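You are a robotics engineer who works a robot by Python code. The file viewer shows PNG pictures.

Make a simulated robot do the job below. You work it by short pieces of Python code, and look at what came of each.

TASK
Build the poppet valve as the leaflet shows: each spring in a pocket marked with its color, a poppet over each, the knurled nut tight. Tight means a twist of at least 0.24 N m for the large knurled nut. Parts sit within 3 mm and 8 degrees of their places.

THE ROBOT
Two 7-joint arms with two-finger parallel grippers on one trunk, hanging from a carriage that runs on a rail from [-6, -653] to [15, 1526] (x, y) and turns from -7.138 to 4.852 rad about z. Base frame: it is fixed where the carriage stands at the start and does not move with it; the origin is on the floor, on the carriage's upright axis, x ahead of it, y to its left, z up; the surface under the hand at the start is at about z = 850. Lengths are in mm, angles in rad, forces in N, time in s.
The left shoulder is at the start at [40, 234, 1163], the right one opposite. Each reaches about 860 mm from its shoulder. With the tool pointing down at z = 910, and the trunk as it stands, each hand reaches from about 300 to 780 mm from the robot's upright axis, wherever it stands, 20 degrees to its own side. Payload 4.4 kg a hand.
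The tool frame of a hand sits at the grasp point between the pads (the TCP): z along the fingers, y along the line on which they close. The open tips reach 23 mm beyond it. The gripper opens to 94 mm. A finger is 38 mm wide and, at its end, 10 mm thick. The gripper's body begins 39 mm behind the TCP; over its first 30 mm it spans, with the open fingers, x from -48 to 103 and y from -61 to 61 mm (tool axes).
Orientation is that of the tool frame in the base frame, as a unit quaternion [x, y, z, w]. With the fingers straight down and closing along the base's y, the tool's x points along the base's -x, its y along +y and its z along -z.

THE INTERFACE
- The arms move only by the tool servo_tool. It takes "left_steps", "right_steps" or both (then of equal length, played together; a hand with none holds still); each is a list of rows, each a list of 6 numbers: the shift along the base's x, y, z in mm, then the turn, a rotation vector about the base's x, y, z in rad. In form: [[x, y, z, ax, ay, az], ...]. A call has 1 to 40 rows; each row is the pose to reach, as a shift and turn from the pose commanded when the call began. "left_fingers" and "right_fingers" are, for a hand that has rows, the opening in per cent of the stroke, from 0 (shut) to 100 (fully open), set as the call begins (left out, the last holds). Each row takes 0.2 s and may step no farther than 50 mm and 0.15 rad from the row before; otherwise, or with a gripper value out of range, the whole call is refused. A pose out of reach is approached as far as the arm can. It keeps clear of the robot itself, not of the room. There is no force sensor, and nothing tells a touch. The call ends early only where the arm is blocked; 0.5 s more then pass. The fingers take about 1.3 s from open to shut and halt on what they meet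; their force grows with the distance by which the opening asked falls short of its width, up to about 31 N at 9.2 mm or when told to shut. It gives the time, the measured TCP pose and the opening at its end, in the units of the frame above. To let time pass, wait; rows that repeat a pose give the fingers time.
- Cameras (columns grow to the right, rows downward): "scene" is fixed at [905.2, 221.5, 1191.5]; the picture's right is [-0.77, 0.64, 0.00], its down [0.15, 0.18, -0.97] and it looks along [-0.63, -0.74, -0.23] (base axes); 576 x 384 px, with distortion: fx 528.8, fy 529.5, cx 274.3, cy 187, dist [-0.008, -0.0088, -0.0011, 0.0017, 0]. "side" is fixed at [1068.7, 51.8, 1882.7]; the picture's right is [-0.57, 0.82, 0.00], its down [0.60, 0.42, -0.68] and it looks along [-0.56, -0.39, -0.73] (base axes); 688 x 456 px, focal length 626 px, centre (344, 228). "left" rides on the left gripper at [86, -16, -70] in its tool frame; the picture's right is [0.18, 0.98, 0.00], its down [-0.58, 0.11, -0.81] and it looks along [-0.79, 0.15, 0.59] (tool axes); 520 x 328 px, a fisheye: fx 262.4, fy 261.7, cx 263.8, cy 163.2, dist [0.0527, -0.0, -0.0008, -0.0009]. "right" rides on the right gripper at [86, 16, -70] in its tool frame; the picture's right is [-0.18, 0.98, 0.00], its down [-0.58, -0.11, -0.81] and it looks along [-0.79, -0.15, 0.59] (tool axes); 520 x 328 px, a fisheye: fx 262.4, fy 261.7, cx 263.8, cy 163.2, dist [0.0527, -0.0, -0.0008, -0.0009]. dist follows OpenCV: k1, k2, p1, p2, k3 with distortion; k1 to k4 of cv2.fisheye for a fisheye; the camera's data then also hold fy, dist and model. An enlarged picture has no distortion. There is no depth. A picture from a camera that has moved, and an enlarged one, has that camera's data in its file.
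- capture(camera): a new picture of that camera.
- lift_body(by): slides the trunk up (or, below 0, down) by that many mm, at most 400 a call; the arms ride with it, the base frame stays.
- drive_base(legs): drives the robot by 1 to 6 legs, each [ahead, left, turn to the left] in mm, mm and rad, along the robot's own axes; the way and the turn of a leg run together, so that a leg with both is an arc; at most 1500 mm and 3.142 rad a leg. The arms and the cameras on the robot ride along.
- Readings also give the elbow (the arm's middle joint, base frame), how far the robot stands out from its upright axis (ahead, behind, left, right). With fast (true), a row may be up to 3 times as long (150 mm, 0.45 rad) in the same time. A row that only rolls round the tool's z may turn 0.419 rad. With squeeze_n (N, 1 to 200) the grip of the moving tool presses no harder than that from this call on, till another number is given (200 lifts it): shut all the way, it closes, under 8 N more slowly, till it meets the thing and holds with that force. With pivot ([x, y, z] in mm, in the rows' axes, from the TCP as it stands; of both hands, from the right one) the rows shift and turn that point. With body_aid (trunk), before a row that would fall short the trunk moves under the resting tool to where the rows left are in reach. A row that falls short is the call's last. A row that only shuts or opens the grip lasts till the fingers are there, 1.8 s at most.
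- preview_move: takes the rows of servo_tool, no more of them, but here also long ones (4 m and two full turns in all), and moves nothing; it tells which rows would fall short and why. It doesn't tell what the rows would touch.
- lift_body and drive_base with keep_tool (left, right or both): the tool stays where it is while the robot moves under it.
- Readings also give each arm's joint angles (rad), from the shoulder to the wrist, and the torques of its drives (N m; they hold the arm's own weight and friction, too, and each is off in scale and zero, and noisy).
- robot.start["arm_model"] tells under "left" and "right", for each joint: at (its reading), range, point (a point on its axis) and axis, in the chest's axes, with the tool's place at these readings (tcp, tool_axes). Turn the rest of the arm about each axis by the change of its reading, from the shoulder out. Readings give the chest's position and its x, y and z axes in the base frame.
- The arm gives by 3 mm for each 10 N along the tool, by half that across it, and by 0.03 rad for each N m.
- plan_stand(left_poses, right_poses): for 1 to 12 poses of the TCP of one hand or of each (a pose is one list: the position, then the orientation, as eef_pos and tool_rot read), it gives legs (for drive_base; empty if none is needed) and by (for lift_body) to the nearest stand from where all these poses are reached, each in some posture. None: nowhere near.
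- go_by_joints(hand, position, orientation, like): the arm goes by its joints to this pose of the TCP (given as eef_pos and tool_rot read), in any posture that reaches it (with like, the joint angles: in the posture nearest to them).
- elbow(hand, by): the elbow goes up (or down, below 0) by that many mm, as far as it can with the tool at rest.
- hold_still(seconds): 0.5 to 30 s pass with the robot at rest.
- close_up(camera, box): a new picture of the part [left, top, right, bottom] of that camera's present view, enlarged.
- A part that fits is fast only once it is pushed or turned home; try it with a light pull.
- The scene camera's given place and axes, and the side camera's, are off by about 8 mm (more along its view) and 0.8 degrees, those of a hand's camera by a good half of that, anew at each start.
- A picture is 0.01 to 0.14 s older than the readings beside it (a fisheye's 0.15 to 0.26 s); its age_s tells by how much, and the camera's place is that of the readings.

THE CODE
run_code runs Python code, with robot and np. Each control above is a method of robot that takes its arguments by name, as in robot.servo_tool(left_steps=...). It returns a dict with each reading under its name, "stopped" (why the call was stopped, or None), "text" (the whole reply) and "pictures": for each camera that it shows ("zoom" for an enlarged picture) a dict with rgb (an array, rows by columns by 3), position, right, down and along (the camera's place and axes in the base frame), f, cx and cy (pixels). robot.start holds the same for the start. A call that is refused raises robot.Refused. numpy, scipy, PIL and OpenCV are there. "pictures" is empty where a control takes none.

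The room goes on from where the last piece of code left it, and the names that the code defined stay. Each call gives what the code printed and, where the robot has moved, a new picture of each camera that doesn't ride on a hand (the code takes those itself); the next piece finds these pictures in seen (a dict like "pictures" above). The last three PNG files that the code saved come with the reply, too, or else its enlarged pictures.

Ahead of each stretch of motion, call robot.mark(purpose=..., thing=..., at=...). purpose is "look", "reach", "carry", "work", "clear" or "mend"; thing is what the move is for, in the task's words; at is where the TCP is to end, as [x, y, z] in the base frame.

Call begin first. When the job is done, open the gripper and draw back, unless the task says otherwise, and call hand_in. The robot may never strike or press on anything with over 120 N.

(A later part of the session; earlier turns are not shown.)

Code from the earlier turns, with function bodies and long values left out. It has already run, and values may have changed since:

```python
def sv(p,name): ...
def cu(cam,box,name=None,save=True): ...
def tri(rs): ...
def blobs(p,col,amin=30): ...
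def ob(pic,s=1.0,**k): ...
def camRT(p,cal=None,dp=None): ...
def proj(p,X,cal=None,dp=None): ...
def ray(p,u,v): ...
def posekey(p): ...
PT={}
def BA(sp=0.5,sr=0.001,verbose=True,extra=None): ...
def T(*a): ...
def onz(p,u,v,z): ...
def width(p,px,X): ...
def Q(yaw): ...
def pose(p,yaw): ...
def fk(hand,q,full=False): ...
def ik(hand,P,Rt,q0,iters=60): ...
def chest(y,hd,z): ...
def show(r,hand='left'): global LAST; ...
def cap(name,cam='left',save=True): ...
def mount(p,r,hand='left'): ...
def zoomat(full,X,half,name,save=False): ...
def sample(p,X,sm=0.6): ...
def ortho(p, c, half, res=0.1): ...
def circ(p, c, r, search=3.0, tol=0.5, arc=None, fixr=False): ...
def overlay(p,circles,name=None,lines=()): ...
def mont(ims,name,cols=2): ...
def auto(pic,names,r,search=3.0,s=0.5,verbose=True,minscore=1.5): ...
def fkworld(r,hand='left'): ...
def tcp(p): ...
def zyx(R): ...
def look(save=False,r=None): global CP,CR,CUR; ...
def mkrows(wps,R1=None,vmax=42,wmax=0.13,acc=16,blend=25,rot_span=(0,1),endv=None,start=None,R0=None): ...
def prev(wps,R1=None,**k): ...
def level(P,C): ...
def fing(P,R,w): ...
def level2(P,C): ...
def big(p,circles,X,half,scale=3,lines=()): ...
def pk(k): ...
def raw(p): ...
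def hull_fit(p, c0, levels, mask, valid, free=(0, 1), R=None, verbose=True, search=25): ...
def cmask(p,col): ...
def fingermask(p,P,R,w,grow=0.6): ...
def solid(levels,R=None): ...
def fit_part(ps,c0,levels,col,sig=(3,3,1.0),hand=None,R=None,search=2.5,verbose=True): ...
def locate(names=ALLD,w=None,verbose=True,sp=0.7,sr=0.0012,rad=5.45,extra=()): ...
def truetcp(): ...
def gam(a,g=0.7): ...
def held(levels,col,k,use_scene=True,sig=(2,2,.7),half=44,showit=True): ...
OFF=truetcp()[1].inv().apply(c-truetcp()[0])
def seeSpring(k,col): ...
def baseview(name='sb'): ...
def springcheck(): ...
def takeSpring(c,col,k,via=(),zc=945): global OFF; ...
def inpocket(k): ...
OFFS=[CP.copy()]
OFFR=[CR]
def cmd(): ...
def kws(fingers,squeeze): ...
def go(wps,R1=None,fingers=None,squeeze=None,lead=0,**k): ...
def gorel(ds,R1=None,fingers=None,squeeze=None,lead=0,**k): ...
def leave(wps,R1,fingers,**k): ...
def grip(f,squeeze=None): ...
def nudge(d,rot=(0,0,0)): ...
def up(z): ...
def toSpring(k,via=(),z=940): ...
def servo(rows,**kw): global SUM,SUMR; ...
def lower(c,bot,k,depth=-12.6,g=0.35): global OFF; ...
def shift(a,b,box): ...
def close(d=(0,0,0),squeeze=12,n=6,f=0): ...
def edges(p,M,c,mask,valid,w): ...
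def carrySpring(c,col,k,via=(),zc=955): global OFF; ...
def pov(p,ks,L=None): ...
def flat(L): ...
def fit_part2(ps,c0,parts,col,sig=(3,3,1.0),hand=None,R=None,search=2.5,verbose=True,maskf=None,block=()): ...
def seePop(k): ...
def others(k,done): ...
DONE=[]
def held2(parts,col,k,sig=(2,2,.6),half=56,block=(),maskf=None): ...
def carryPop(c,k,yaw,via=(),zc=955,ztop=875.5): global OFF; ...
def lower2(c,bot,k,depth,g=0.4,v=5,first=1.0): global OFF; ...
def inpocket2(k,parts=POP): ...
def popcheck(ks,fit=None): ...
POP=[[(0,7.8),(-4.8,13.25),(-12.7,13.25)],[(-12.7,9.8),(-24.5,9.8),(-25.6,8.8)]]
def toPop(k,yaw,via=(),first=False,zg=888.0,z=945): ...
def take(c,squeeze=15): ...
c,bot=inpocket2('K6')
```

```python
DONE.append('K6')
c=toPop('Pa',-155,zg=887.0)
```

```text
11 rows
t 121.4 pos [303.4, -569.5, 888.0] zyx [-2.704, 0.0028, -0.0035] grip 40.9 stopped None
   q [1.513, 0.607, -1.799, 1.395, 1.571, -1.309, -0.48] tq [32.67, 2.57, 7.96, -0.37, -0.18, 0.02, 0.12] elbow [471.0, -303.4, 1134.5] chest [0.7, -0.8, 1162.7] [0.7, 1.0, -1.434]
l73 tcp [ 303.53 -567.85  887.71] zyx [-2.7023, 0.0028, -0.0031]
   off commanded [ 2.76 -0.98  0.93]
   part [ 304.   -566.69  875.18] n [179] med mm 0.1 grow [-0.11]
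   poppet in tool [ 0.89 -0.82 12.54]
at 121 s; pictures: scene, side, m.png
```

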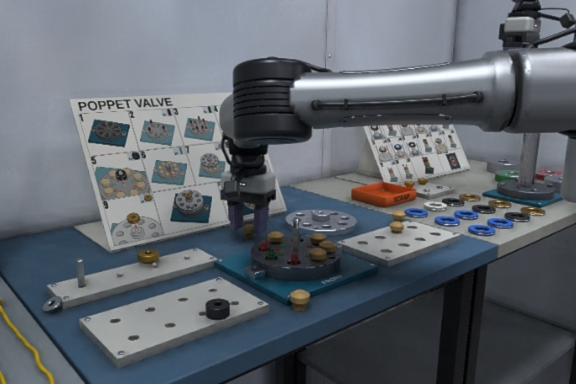

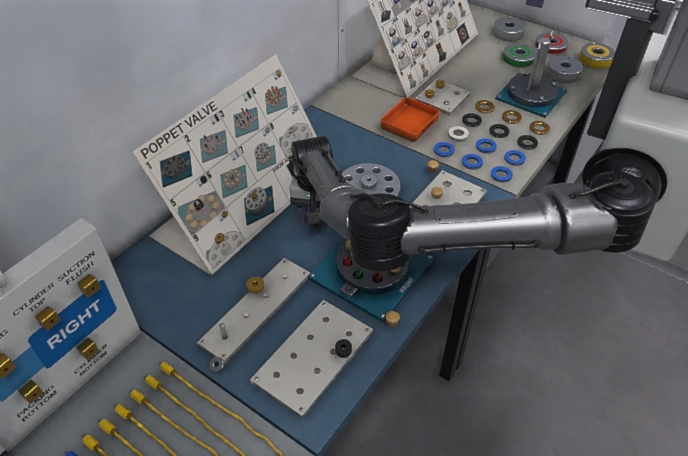

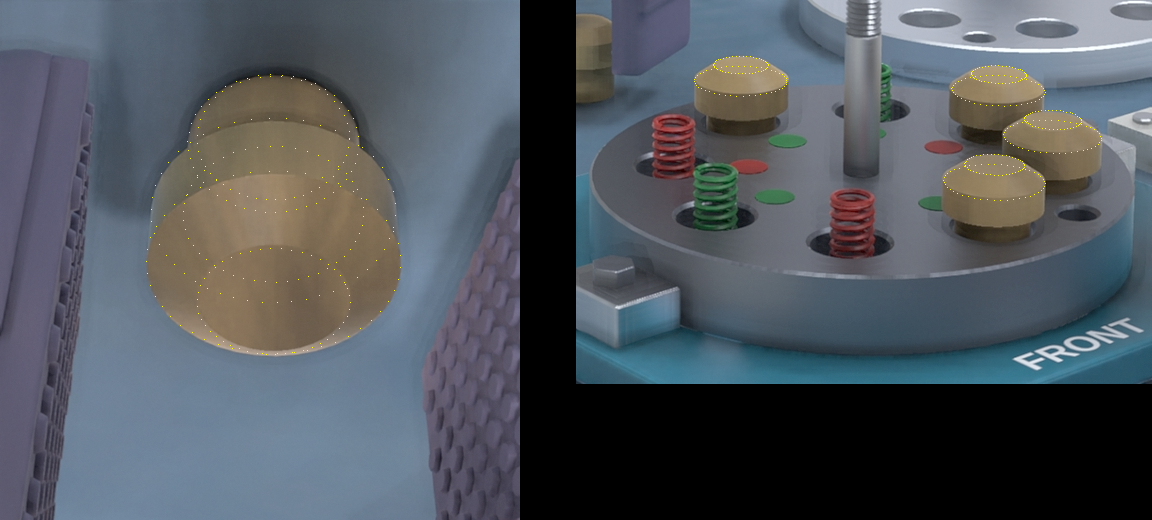

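```python
take(c)
c,bot=carryPop(c,'K5',-135.6,zc=960)
```

```text
1 rows
t 122.8 pos [303.5, -569.5, 887.9] zyx [-2.704, 0.0024, -0.0015] grip 26.3 stopped None
   q [1.513, 0.609, -1.799, 1.395, 1.571, -1.307, -0.48] tq [31.99, 0.96, 8.15, -0.83, -0.09, 0.07, 0.11] elbow [471.0, -303.4, 1134.5] chest [0.7, -0.9, 1162.7] [0.7, 1.0, -1.434]
l74 tcp [ 303.63 -567.88  887.73] zyx [-2.7025, 0.0027, -0.0026]
   off commanded [ 2.81 -1.    0.89]
   part [ 302.36 -568.2   875.31] n [123] med mm 0.17 grow [0.1]
   in tool [-1.31 -0.22 12.41]
9 rows
t 124.9 pos [382.0, -427.0, 938.8] zyx [-2.3683, -0.0003, -0.0045] grip 26.1 stopped None
   q [1.609, 1.058, -1.815, 1.941, 1.515, -1.368, -0.051] tq [23.76, 0.59, 7.85, 0.22, -0.27, 0.12, -0.01] elbow [578.1, -172.2, 1169.4] chest [-0.3, 0.0, 1169.2] [0.7, 1.0, -1.434]
l75 tcp [ 380.56 -424.64  938.54] zyx [-2.3679, -0.0019, -0.0015]
   off commanded [ 2.55  1.01 -0.78]
   located by ['D3', 'D4'] dp [-1.47 -0.51  3.55] [-0.2   0.36  0.03] res px 0.5
   part [ 378.12 -425.87  929.71] n [117] med mm 0.09 grow [0.01]
   part [ 377.12 -427.26  927.65] n [115, 52] med mm 0.15 grow [0.15 0.09]
   in tool [-2.83  0.16 14.47]  bottom - target [-0.86 -0.48 17.74]
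at 125 s; pictures: scene, side, m.png
```

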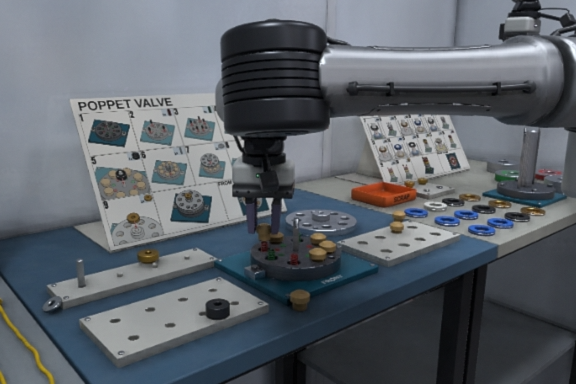

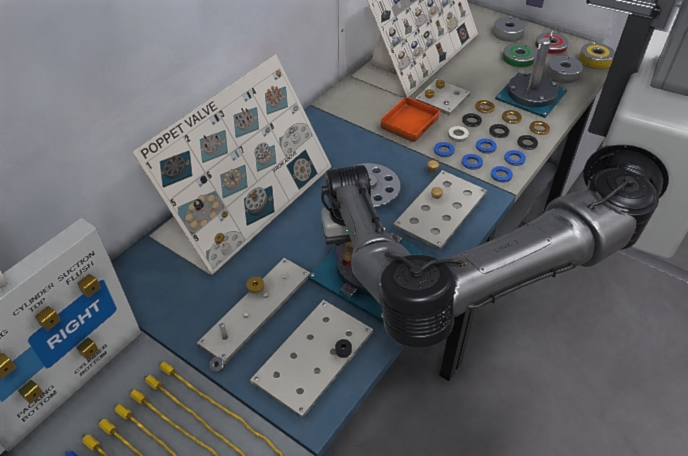

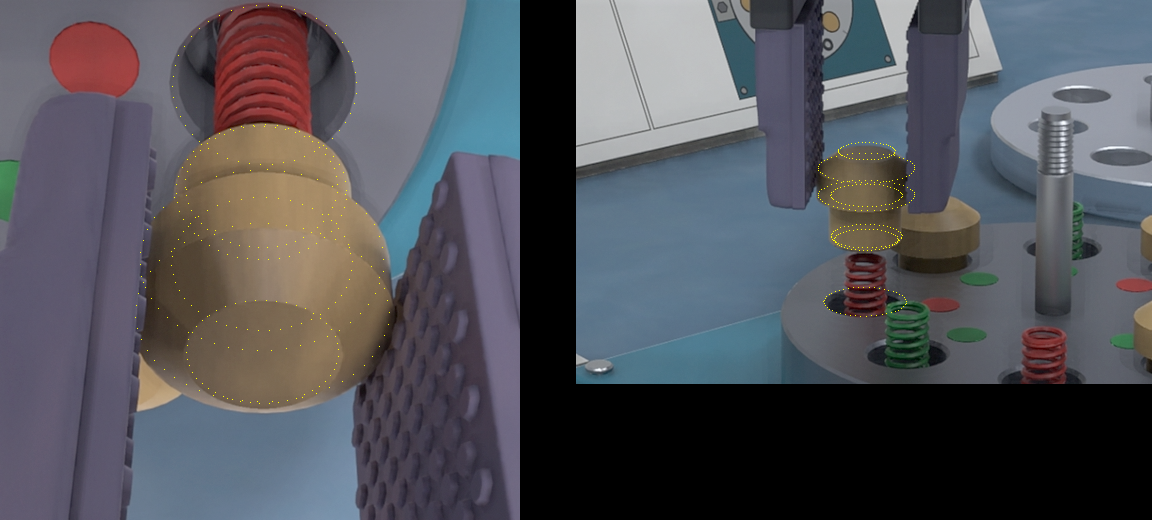

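```python
def settle():
    r=robot.hold_still(seconds=0.5);show(r);look()
settle();locate();c,bot=held2(POP,'y','K5',block=others('K5',DONE))
_mk=mkrows
def mkrows(wps,R1=None,**k):
    rows=_mk(wps,R1,**k);a=np.array(rows[-2]) if len(rows)>1 else np.zeros(6);b=np.array(rows[-1])
    return rows[:-1]+[list(map(float,b+(a-b)*0.1)),rows[-1]]
```

```text
t 125.4 pos [382.0, -427.2, 939.0] zyx [-2.3683, -0.0003, -0.0045] grip 26.1 stopped None
   q [1.609, 1.058, -1.815, 1.941, 1.515, -1.368, -0.051] tq [23.66, 0.2, 8.09, -0.9, -0.08, -0.05, 0.14] elbow [578.1, -172.2, 1169.4] chest [-0.3, -0.1, 1169.2] [0.7, 1.1, -1.434]
l76 tcp [ 380.55 -424.84  938.75] zyx [-2.3681, -0.0019, -0.0014]
   located by ['D0', 'D1', 'D2', 'D3', 'D4', 'D6', 'D7'] dp [-0.58 -0.07  0.54] [-0.06  0.32 -0.08] res px 0.3
   part [ 379.   -425.62  926.9 ] n [117] med mm 0.06 grow [0.01]
   part [ 378.92 -425.61  926.86] n [117, 58] med mm 0.1 grow [ 0.02 -0.08]
   in tool [-1.2  -0.19 12.45]  bottom - target [ 0.94  1.17 16.95]
at 125 s; pictures: scene, side, m.png
```

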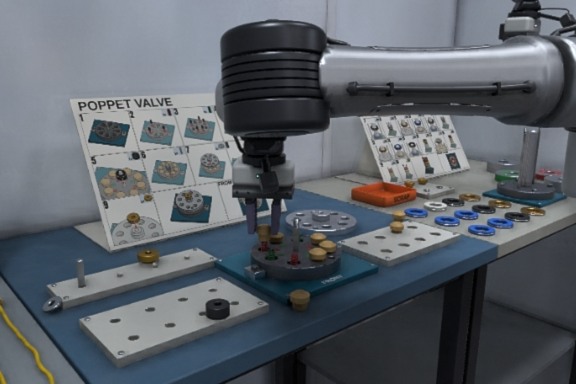

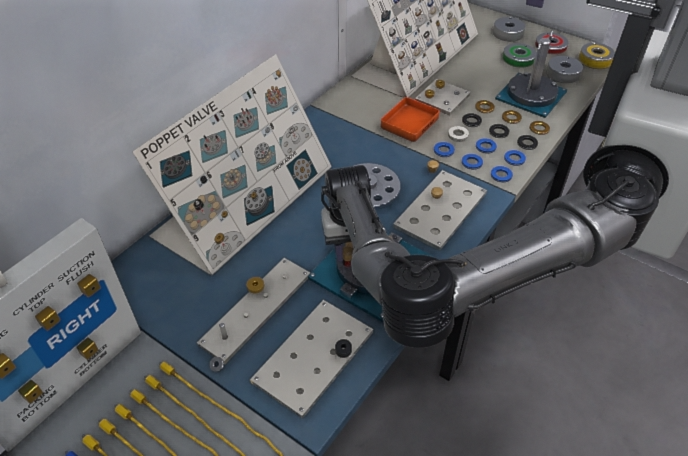

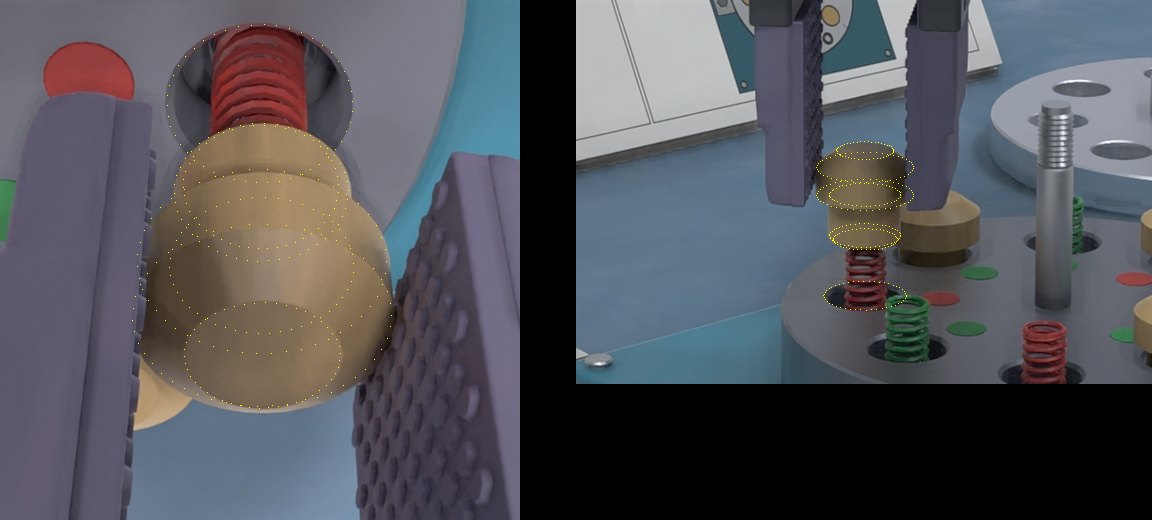

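```python
def lower2(c,bot,k,depth,g=0.8,v=5.5,first=0.7):
    global OFF
    P,R=truetcp();OFF=R.inv().apply(c-P)
    d=PT[k]+[0,0,depth]-bot
    dm=d+(P-cmd()[0]);print('   seen',d,'by command',dm);d=g*d+(1-g)*dm
    n=int(np.ceil((abs(d[2])-first)/v));rows=[[d[0],d[1],-first,0,0,0]]+[[d[0],d[1],-first+(d[2]+0.4+first)*(i+1)/n,0,0,0] for i in range(n)]+[list(d)+[0,0,0]]
    servo([list(map(float,r)) for r in rows])
lower2(c,bot,'K5',-6)
c,bot=inpocket2('K5')
```

```text
seen [ -0.94  -1.17 -22.95] by command [ -0.24  -0.14 -23.07]
7 rows
t 127.2 pos [379.2, -428.4, 916.9] zyx [-2.3665, 0.0052, -0.0022] grip 26.1 stopped None
   q [1.566, 1.04, -1.826, 1.923, 1.478, -1.332, -0.042] tq [24.48, -0.2, 8.02, -0.32, -0.18, 0.27, 0.22] elbow [574.1, -178.7, 1159.4] chest [0.0, -0.1, 1169.2] [0.7, 1.0, -1.434]
l77 tcp [ 379.03 -426.11  915.71] zyx [-2.3668, 0.003, -0.0025]
   off commanded [ 0.95  0.45 -0.07]
   located by ['D0', 'D1', 'D2', 'D3', 'D4', 'D7'] dp [-0.75  0.02  0.23] [-0.23  0.24 -0.36] res px 0.6
   bottom - pocket [-0.65  0.15 -6.6 ]
at 127 s; pictures: scene, side, m.png
```

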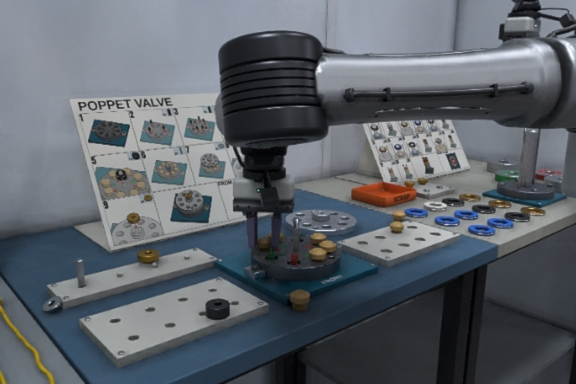

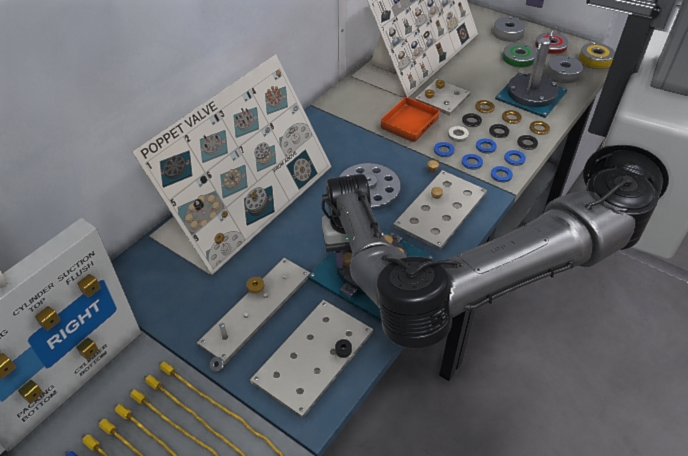

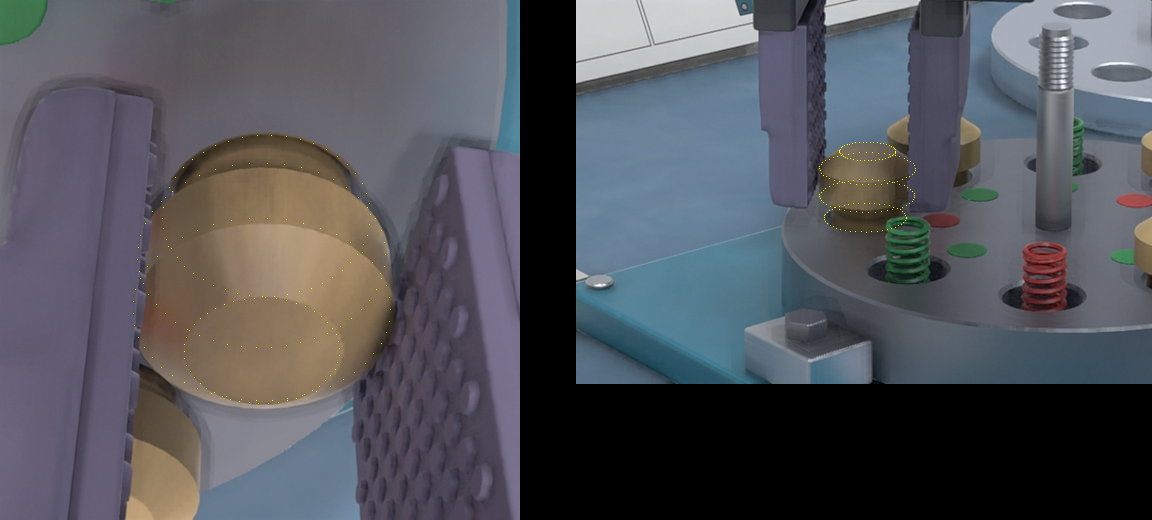

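```python
DONE.append('K5')
c=toPop('Ph',-90,via=[[335,-468,945]],zg=887.5)
```

```text
17 rows
t 131.5 pos [-3.7, -443.9, 887.4] zyx [-1.5708, 0.0, 0.0] grip 40.1 stopped None
   q [1.494, 0.126, -1.805, 1.695, 1.464, -1.339, 1.45] tq [28.78, -0.54, 7.64, -0.14, -0.21, 0.08, 0.07] elbow [308.2, -373.1, 1127.5] chest [-0.1, 0.5, 1162.8] [0.7, 1.0, -1.434]
l78 tcp [  -4.93 -441.13  886.21] zyx [-1.5714, -0.0004, -0.001]
   off commanded [ 0.22 -0.53 -0.62]
   part [  -8.21 -440.81  876.15] n [220] med mm 0.08 grow [0.13]
   poppet in tool [ 0.33 -3.28 10.07]
at 132 s; pictures: scene, side, m.png
```

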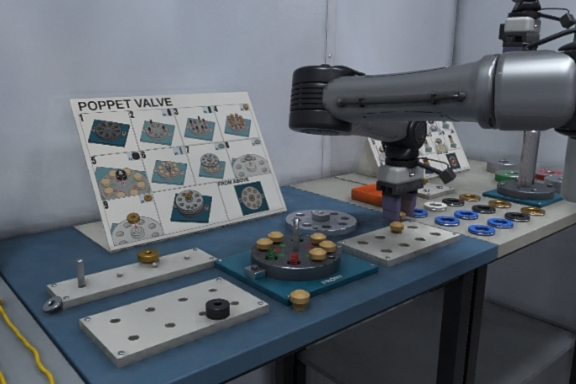

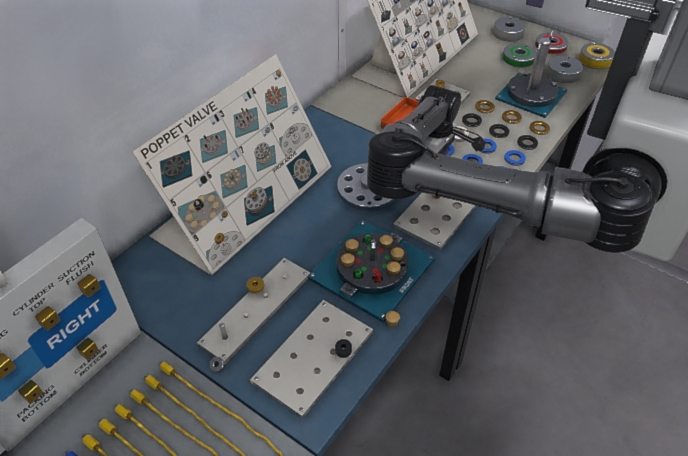

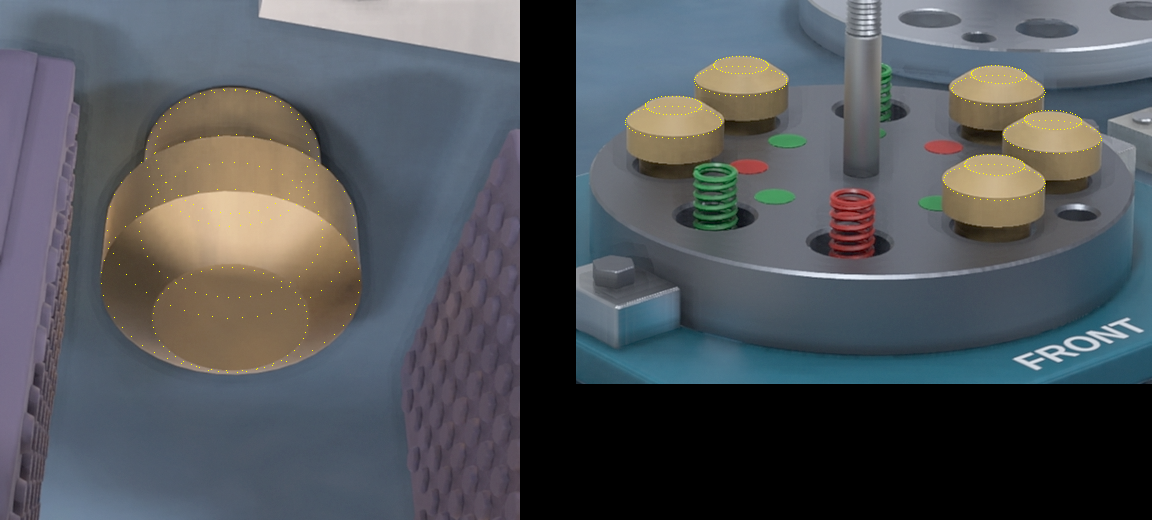

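```python
take(c)
c,bot=carryPop(c,'K7',-45.6,zc=960)
```

```text
6 rows
t 132.8 pos [-6.7, -443.1, 885.9] zyx [-1.5708, 0.0, 0.0] grip 26.5 stopped None
   q [1.494, 0.119, -1.805, 1.691, 1.464, -1.34, 1.454] tq [28.99, 0.23, 8.07, 0.0, -0.1, 0.0, 0.01] elbow [304.5, -372.7, 1124.6] chest [-0.0, 0.6, 1162.8] [0.7, 1.0, -1.434]
l79 tcp [  -9.04 -442.15  887.58] zyx [-1.5711, -0.0007, 0.0013]
   off commanded [-0.72 -0.9  -0.69]
   part [  -9.1  -443.57  876.42] n [133] med mm 0.13 grow [0.21]
   in tool [-1.42 -0.08 11.16]
14 rows
t 135.8 pos [302.7, -426.9, 939.2] zyx [-0.7967, 0.0052, 0.0021] grip 26.5 stopped None
   q [1.602, 0.913, -1.803, 2.011, 1.504, -1.377, 1.735] tq [24.16, 0.29, 8.39, 0.59, -0.17, 0.1, -0.01] elbow [548.2, -219.7, 1167.3] chest [-0.2, -1.2, 1166.8] [0.7, 1.0, -1.434]
l80 tcp [ 302.92 -424.63  938.73] zyx [-0.7975, 0.0035, 0.0018]
   off commanded [-1.28 -0.56  0.77]
   located by ['D0', 'D1', 'D2', 'D3', 'D7'] dp [1.21 0.19 1.57] [-0.01 -0.46  0.16] res px 0.4
   part [ 304.79 -425.08  929.16] n [107] med mm 0.08 grow [-0.03]
   part [ 304.66 -424.97  929.18] n [109, 24] med mm 0.1 grow [-0.11  0.09]
   in tool [-0.77 -0.06 11.15]  bottom - target [ 0.41  1.12 19.27]
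at 136 s; pictures: scene, side, m.png
```

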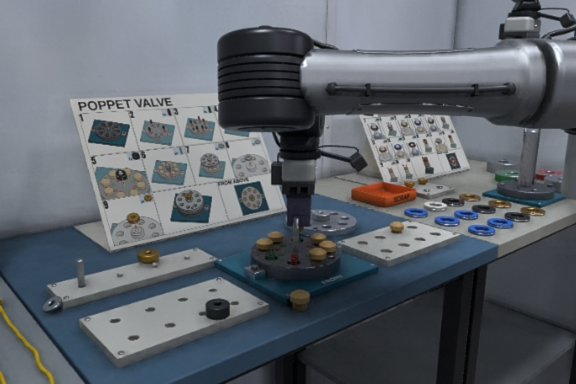

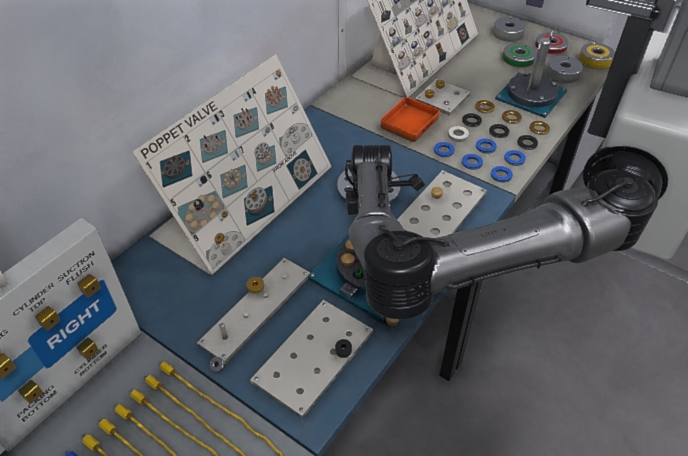

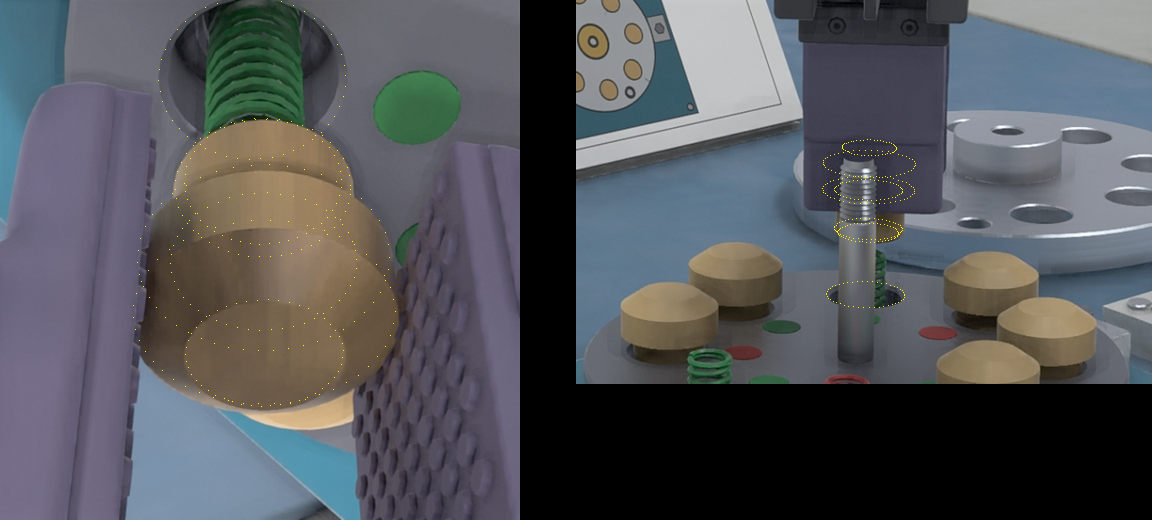

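```python
lower2(c,bot,'K7',-6,g=0.65,first=2)
c,bot=inpocket2('K7')
```

```text
seen [ -0.41  -1.12 -25.27] by command [  0.47  -0.58 -23.21]
7 rows
t 137.4 pos [303.6, -426.0, 914.6] zyx [-0.7967, 0.0052, 0.0021] grip 26.5 stopped None
   q [1.555, 0.906, -1.815, 1.991, 1.461, -1.342, 1.735] tq [24.68, 0.92, 6.9, 0.3, -0.05, -0.05, 0.03] elbow [543.6, -219.5, 1153.4] chest [-0.2, -1.2, 1166.8] [0.7, 1.1, -1.434]
l81 tcp [ 303.42 -425.98  914.36] zyx [-0.7969, 0.0029, 0.0006]
   off commanded [-0.48  0.18  0.84]
   located by ['D0', 'D1', 'D2', 'D3'] dp [0.75 0.98 0.62] [ 0.29 -0.38 -0.14] res px 0.7
   bottom - pocket [ 0.4   0.52 -6.27]
at 137 s; pictures: scene, side, m.png
```

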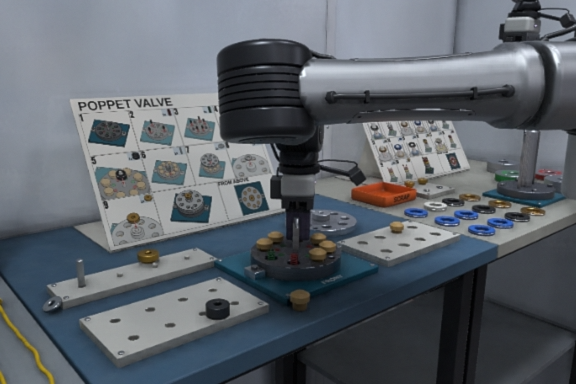

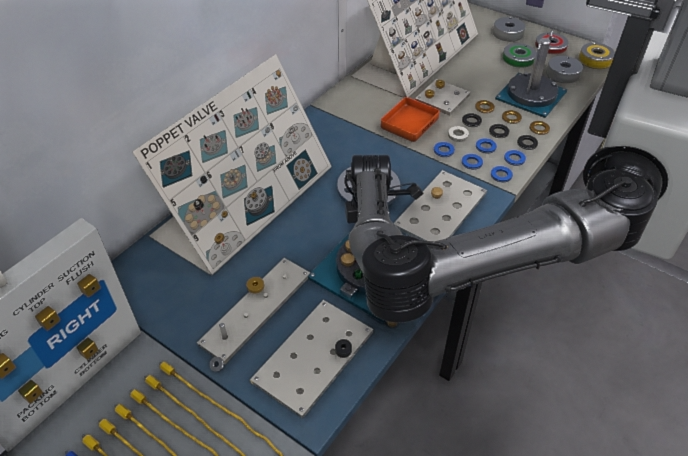

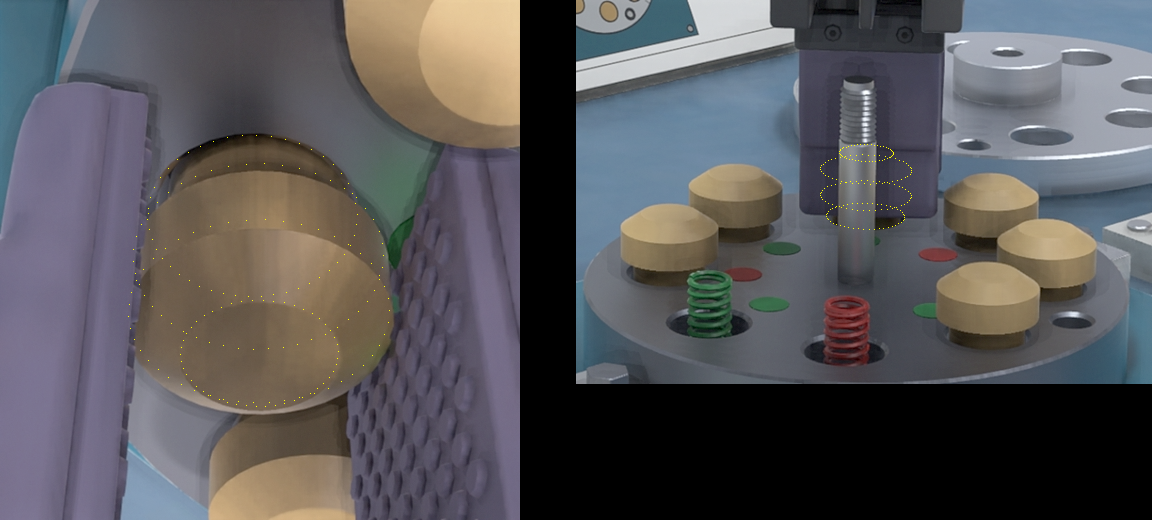

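```python
DONE.append('K7');PT['Pg'][0]-=1.0
c=toPop('Pg',-45.6,zg=892.5,z=950)
```

```text
13 rows
t 140.9 pos [77.9, -386.0, 892.5] zyx [-0.7967, 0.0052, 0.0021] grip 40.3 stopped None
   q [1.485, 0.37, -1.812, 2.019, 1.382, -1.361, 2.313] tq [26.83, 1.99, 7.63, 1.25, -0.21, 0.02, 0.05] elbow [391.7, -346.6, 1128.1] chest [-0.3, -1.3, 1166.4] [0.7, 1.0, -1.434]
l82 tcp [  75.   -385.23  892.1 ] zyx [-0.797, 0.0036, 0.0011]
   off commanded [-0.94 -0.73 -0.12]
   part [  74.79 -384.98  881.72] n [178] med mm 0.1 grow [0.16]
   poppet in tool [ 0.29  0.   10.39]
at 141 s; pictures: scene, side, m.png
```

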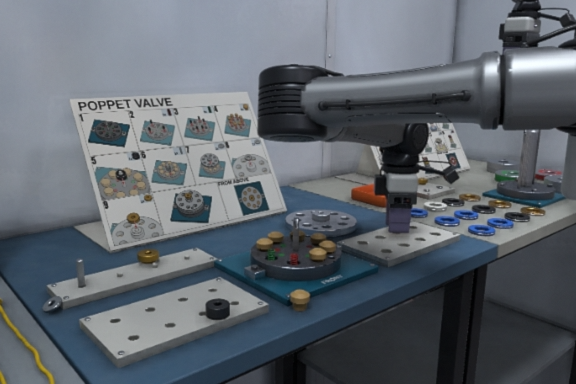

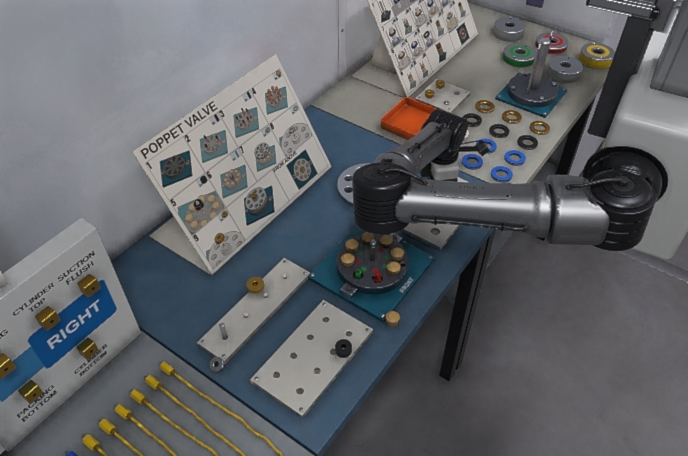

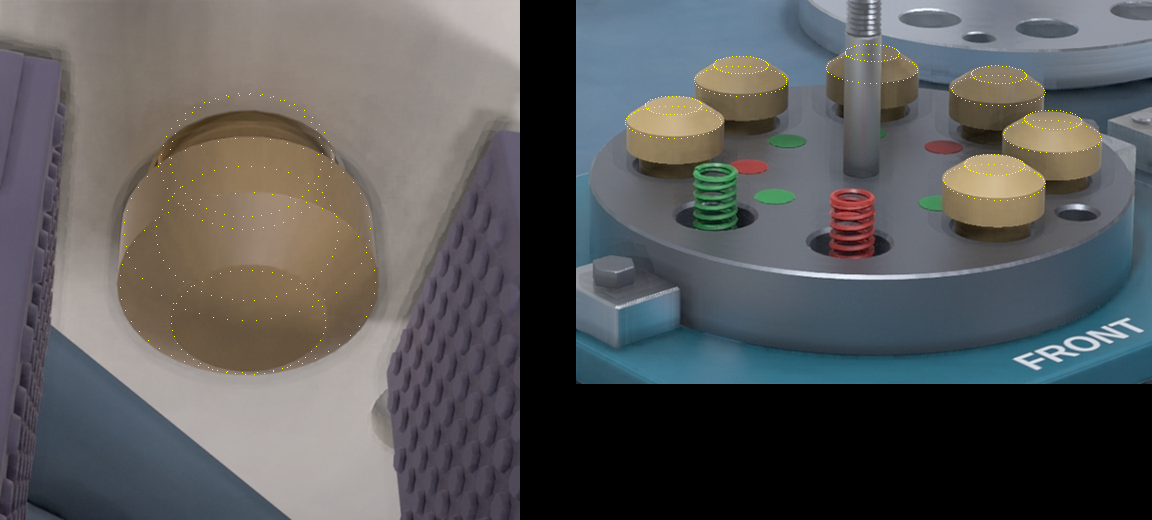

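```python
take(c)
c,bot=carryPop(c,'K3',-45.6,via=[[335,-316,960]],zc=960)
```

```text
1 rows
t 142.3 pos [78.1, -386.0, 892.4] zyx [-0.7967, 0.0052, 0.0021] grip 26.0 stopped None
   q [1.485, 0.37, -1.812, 2.019, 1.382, -1.361, 2.313] tq [27.65, 0.72, 7.36, 1.4, -0.15, -0.03, 0.15] elbow [391.7, -346.6, 1128.1] chest [-0.2, -1.3, 1166.4] [0.7, 1.0, -1.434]
l83 tcp [  75.21 -385.23  892.01] zyx [-0.797, 0.0035, 0.0011]
   off commanded [-0.74 -0.73 -0.13]
   part [  75.08 -384.99  881.78] n [84] med mm 0.13 grow [0.06]
   in tool [ 0.23  0.07 10.23]
14 rows
t 145.3 pos [379.1, -354.2, 937.4] zyx [-0.7967, 0.0052, 0.0021] grip 26.0 stopped None
   q [1.62, 1.211, -1.834, 2.183, 1.464, -1.386, 1.614] tq [18.95, 0.71, 7.15, 0.33, -0.14, 0.06, 0.04] elbow [597.7, -119.3, 1164.1] chest [-0.2, -1.0, 1163.9] [0.7, 1.0, -1.434]
l84 tcp [ 377.56 -352.83  937.42] zyx [-0.7968, 0.005, 0.0033]
   off commanded [-1.29  0.09  0.15]
   located by ['D0', 'D1', 'D2', 'D3', 'D5', 'D6', 'D7'] dp [0.58 1.05 0.23] [ 0.05 -0.25 -0.13] res px 0.4
   part [ 377.39 -351.09  927.44] n [114] med mm 0.07 grow [-0.02]
   part [ 377.8  -351.41  926.95] n [112, 53] med mm 0.1 grow [ 0.05 -0.07]
   in tool [ 0.47 -0.03 10.71]  bottom - target [-0.94  1.87 17.04]
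at 145 s; pictures: scene, side, m.png
```

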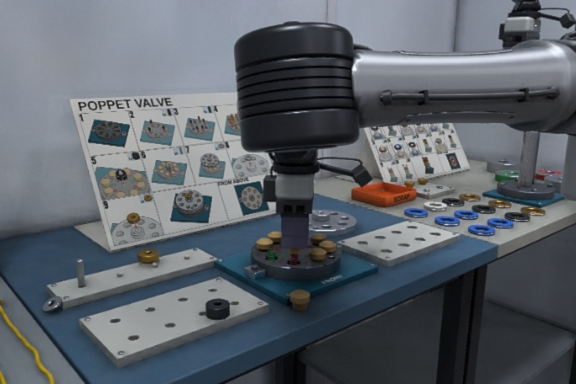

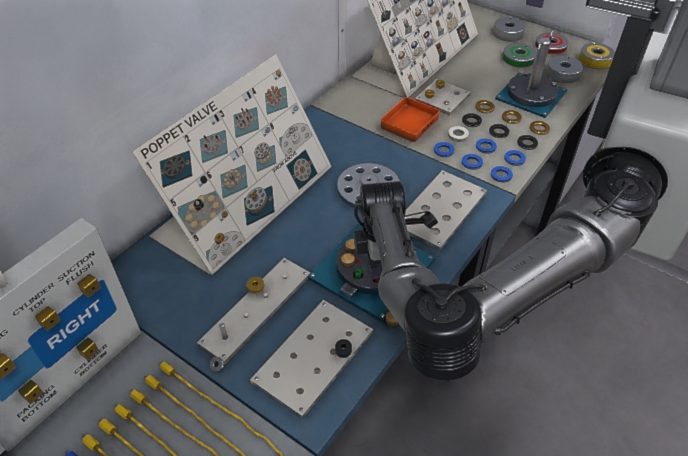

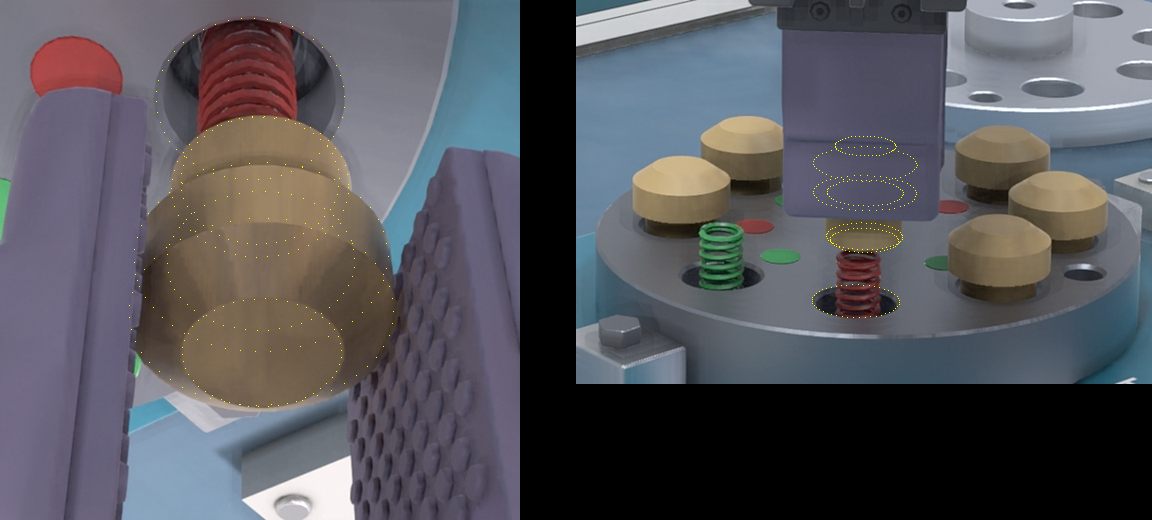

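```python
lower2(c,bot,'K3',-6,g=0.65)
c,bot=inpocket2('K3')
```

```text
seen [  0.94  -1.87 -23.04] by command [  0.26  -0.32 -22.72]
7 rows
t 146.8 pos [378.8, -356.4, 919.8] zyx [-0.7967, 0.0045, 0.0003] grip 26.1 stopped None
   q [1.58, 1.197, -1.845, 2.162, 1.428, -1.349, 1.613] tq [15.41, 1.03, 5.18, -0.44, -0.74, 0.28, 0.07] elbow [595.6, -123.9, 1156.4] chest [0.1, -0.8, 1164.2] [0.7, 1.1, -1.434]
l85 tcp [ 379.39 -354.22  919.55] zyx [-0.7997, 0.0045, 0.0024]
   off commanded [-1.23 -0.37  5.34]
   located by ['D0', 'D1', 'D2', 'D5', 'D6', 'D7'] dp [ 0.26 -1.02 -0.12] [-0.25 -0.06  1.13] res px 0.7
   bottom - pocket [ 0.6  -1.57 -1.37]
at 147 s; pictures: scene, side, m.png
```

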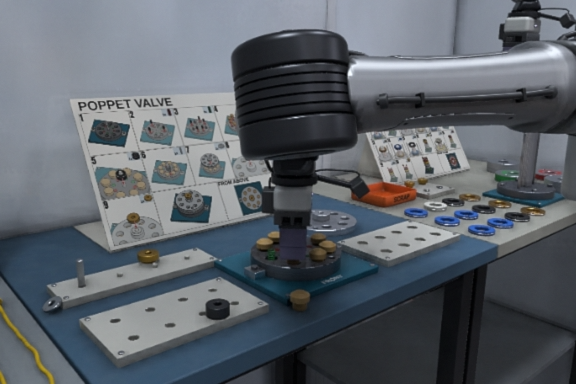

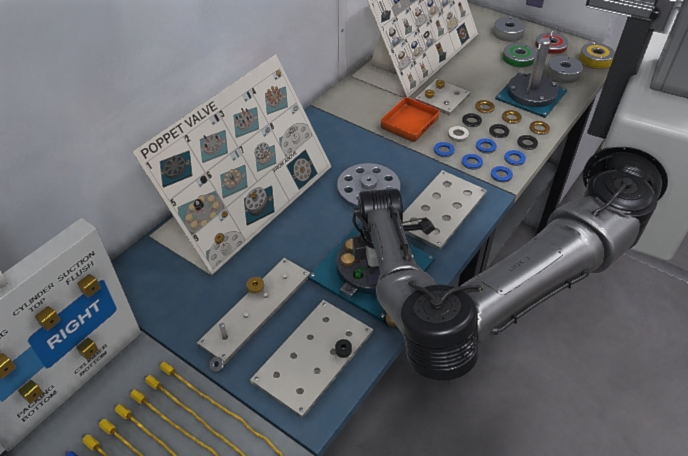

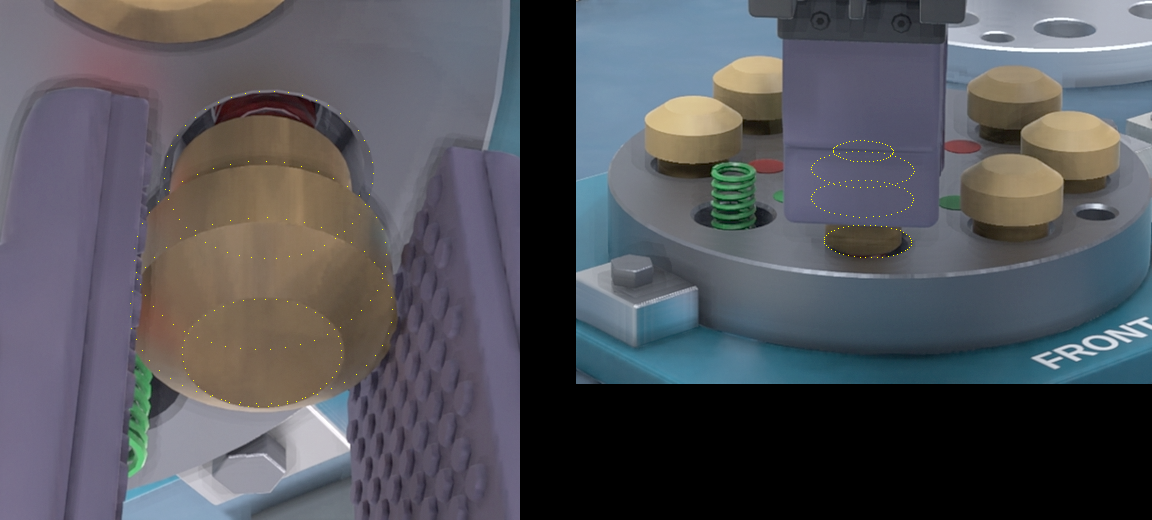

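```python
OFFS.pop();OFFR.pop()
def nudge(d,rot=(0,0,0)):
    a=np.r_[d,rot].astype(float);return servo([list(map(float,a*0.9)),list(map(float,a))])
nudge((-0.6,1.5,0.8));c,bot=inpocket2('K3')
```

```text
2 rows
t 147.5 pos [378.7, -354.4, 916.0] zyx [-0.7967, 0.0052, 0.0021] grip 26.0 stopped None
   q [1.574, 1.199, -1.848, 2.164, 1.419, -1.346, 1.616] tq [18.62, 0.77, 7.19, 0.68, -0.18, 0.05, 0.11] elbow [593.8, -123.4, 1159.4] chest [-0.4, -0.9, 1163.7] [0.7, 1.0, -1.434]
l86 tcp [ 379.67 -354.3   915.83] zyx [-0.799, 0.0036, 0.0025]
   off commanded [-0.54 -0.91  0.78]
   located by ['D0', 'D1', 'D2', 'D5', 'D6', 'D7'] dp [-0.35  0.5   1.68] [-0.42  0.03  0.2 ] res px 0.6
   bottom - pocket [ 0.24 -0.23 -3.3 ]
at 147 s; pictures: scene, side, m.png
```

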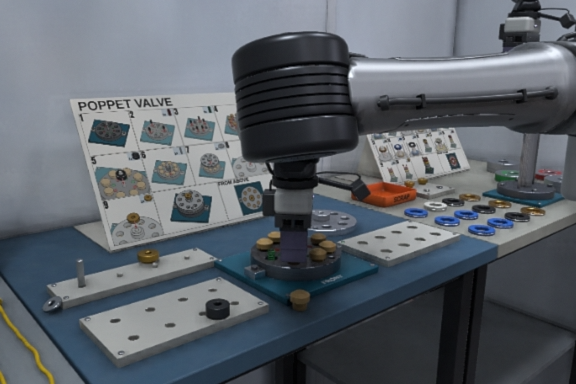

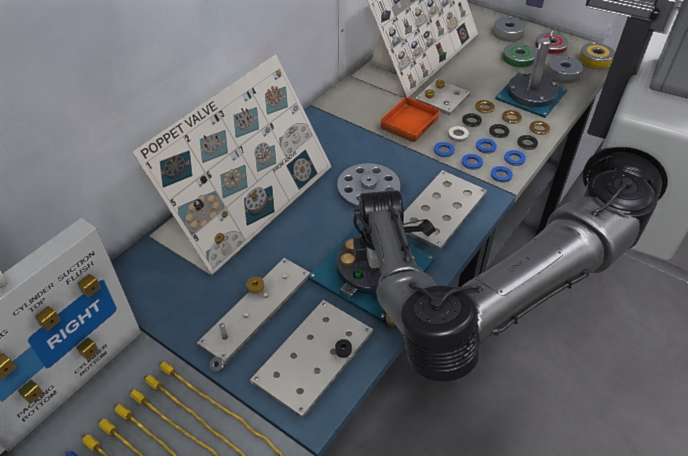

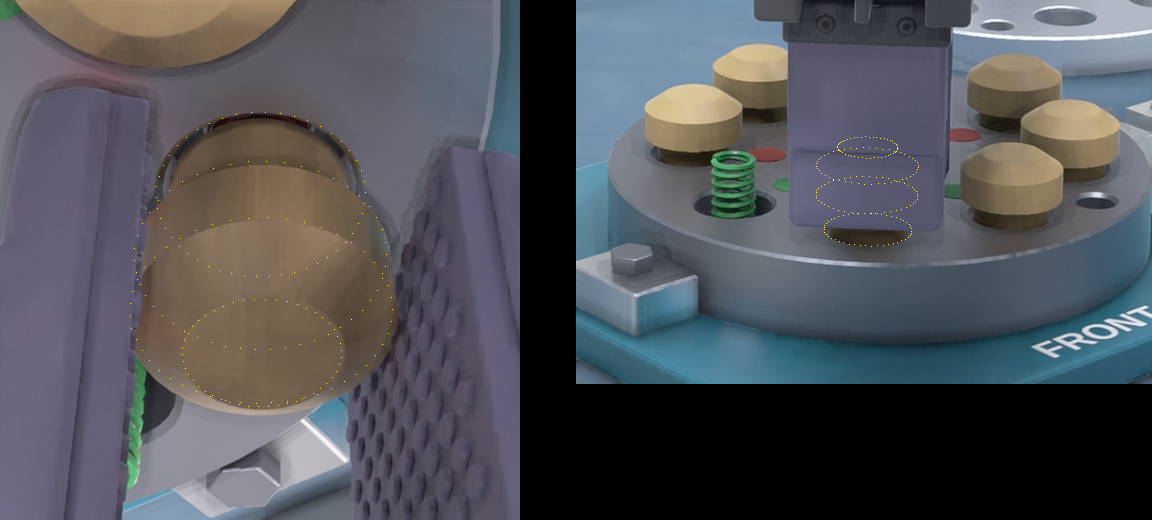

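```python
DONE.append('K3')
c=toPop('Pb',-85,zg=888.0,z=950)
```

```text
21 rows
t 152.2 pos [432.8, -283.6, 887.4] zyx [-1.483, 0.0001, -0.0028] grip 40.3 stopped None
   q [1.489, 1.45, -1.883, 2.26, 1.309, -1.274, 0.799] tq [13.06, 1.92, 6.61, 1.8, -0.13, 0.11, 0.07] elbow [613.4, -29.2, 1151.1] chest [-0.8, -0.9, 1167.3] [0.7, 1.0, -1.434]
l87 tcp [ 431.9  -281.17  887.66] zyx [-1.4832, -0.0003, -0.0042]
   off commanded [ 1.05  0.38 -0.39]
   part [ 431.37 -281.33  875.17] n [173] med mm 0.12 grow [-0.08]
   poppet in tool [-0.12 -0.49 12.49]
at 152 s; pictures: scene, side, m.png
```

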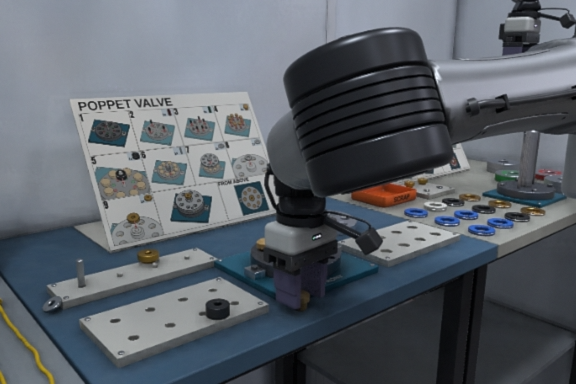

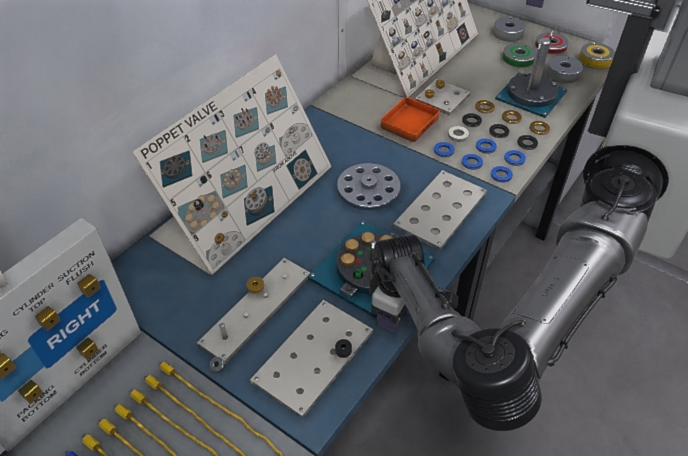

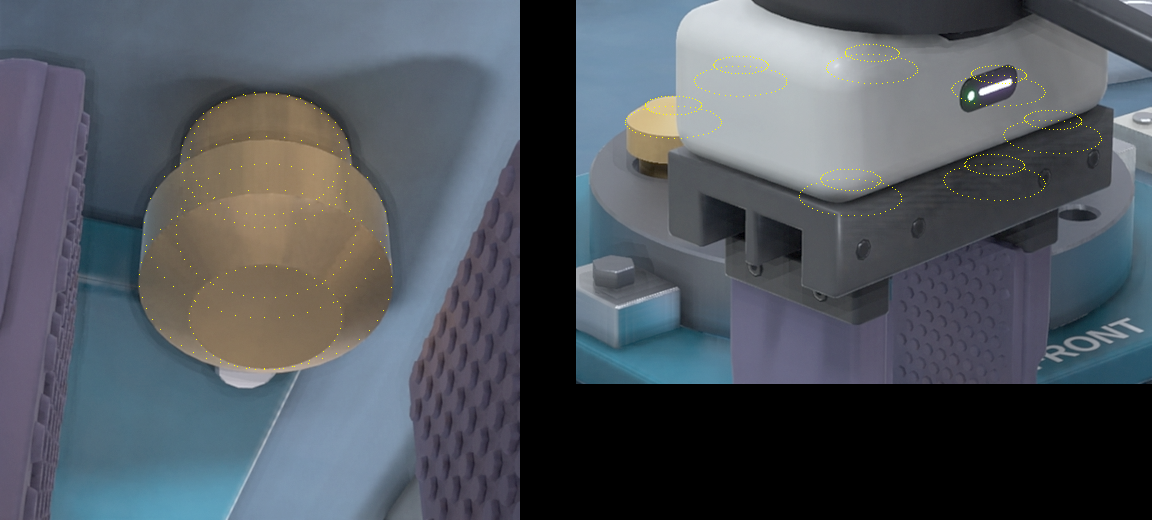

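```python
take(c)
c,bot=carryPop(c,'K4',-90.6,zc=960)
```

```text
1 rows
t 153.5 pos [432.8, -283.6, 887.3] zyx [-1.483, 0.0016, -0.0042] grip 26.1 stopped None
   q [1.489, 1.45, -1.883, 2.26, 1.309, -1.274, 0.799] tq [13.34, 2.89, 7.01, 1.74, -0.09, 0.05, 0.1] elbow [613.4, -29.2, 1151.1] chest [-0.8, -0.9, 1167.3] [0.7, 1.0, -1.434]
l88 tcp [ 431.89 -281.17  887.56] zyx [-1.4832, -0.0003, -0.0043]
   off commanded [ 0.67  0.38 -0.46]
   part [ 431.58 -281.7   875.32] n [114] med mm 0.09 grow [0.14]
   in tool [-0.49 -0.3  12.24]
9 rows
t 155.6 pos [393.9, -391.3, 941.0] zyx [-1.5849, -0.0028, 0.0] grip 26.0 stopped None
   q [1.62, 1.161, -1.822, 2.049, 1.492, -1.375, 0.742] tq [20.62, -0.47, 7.97, -0.56, -0.3, 0.11, 0.13] elbow [590.7, -137.5, 1167.0] chest [-0.8, -0.3, 1166.6] [0.7, 1.0, -1.434]
l89 tcp [ 394.08 -390.22  938.16] zyx [-1.5832, -0.0034, -0.002]
   off commanded [-0.25 -0.37  0.31]
   located by ['D0', 'D1', 'D2', 'D3', 'D4', 'D5', 'D6', 'D7'] dp [-0.56  0.51  1.17] [-0.12  0.19 -0.36] res px 0.4
   part [ 393.35 -390.09  927.1 ] n [114] med mm 0.1 grow [-0.03]
   part [ 393.27 -389.72  927.52] n [117, 6] med mm 0.1 grow [-0.08 -0.04]
   in tool [ 0.05 -0.18 11.82]  bottom - target [-0.36  0.32 17.61]
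at 156 s; pictures: scene, side, m.png
```

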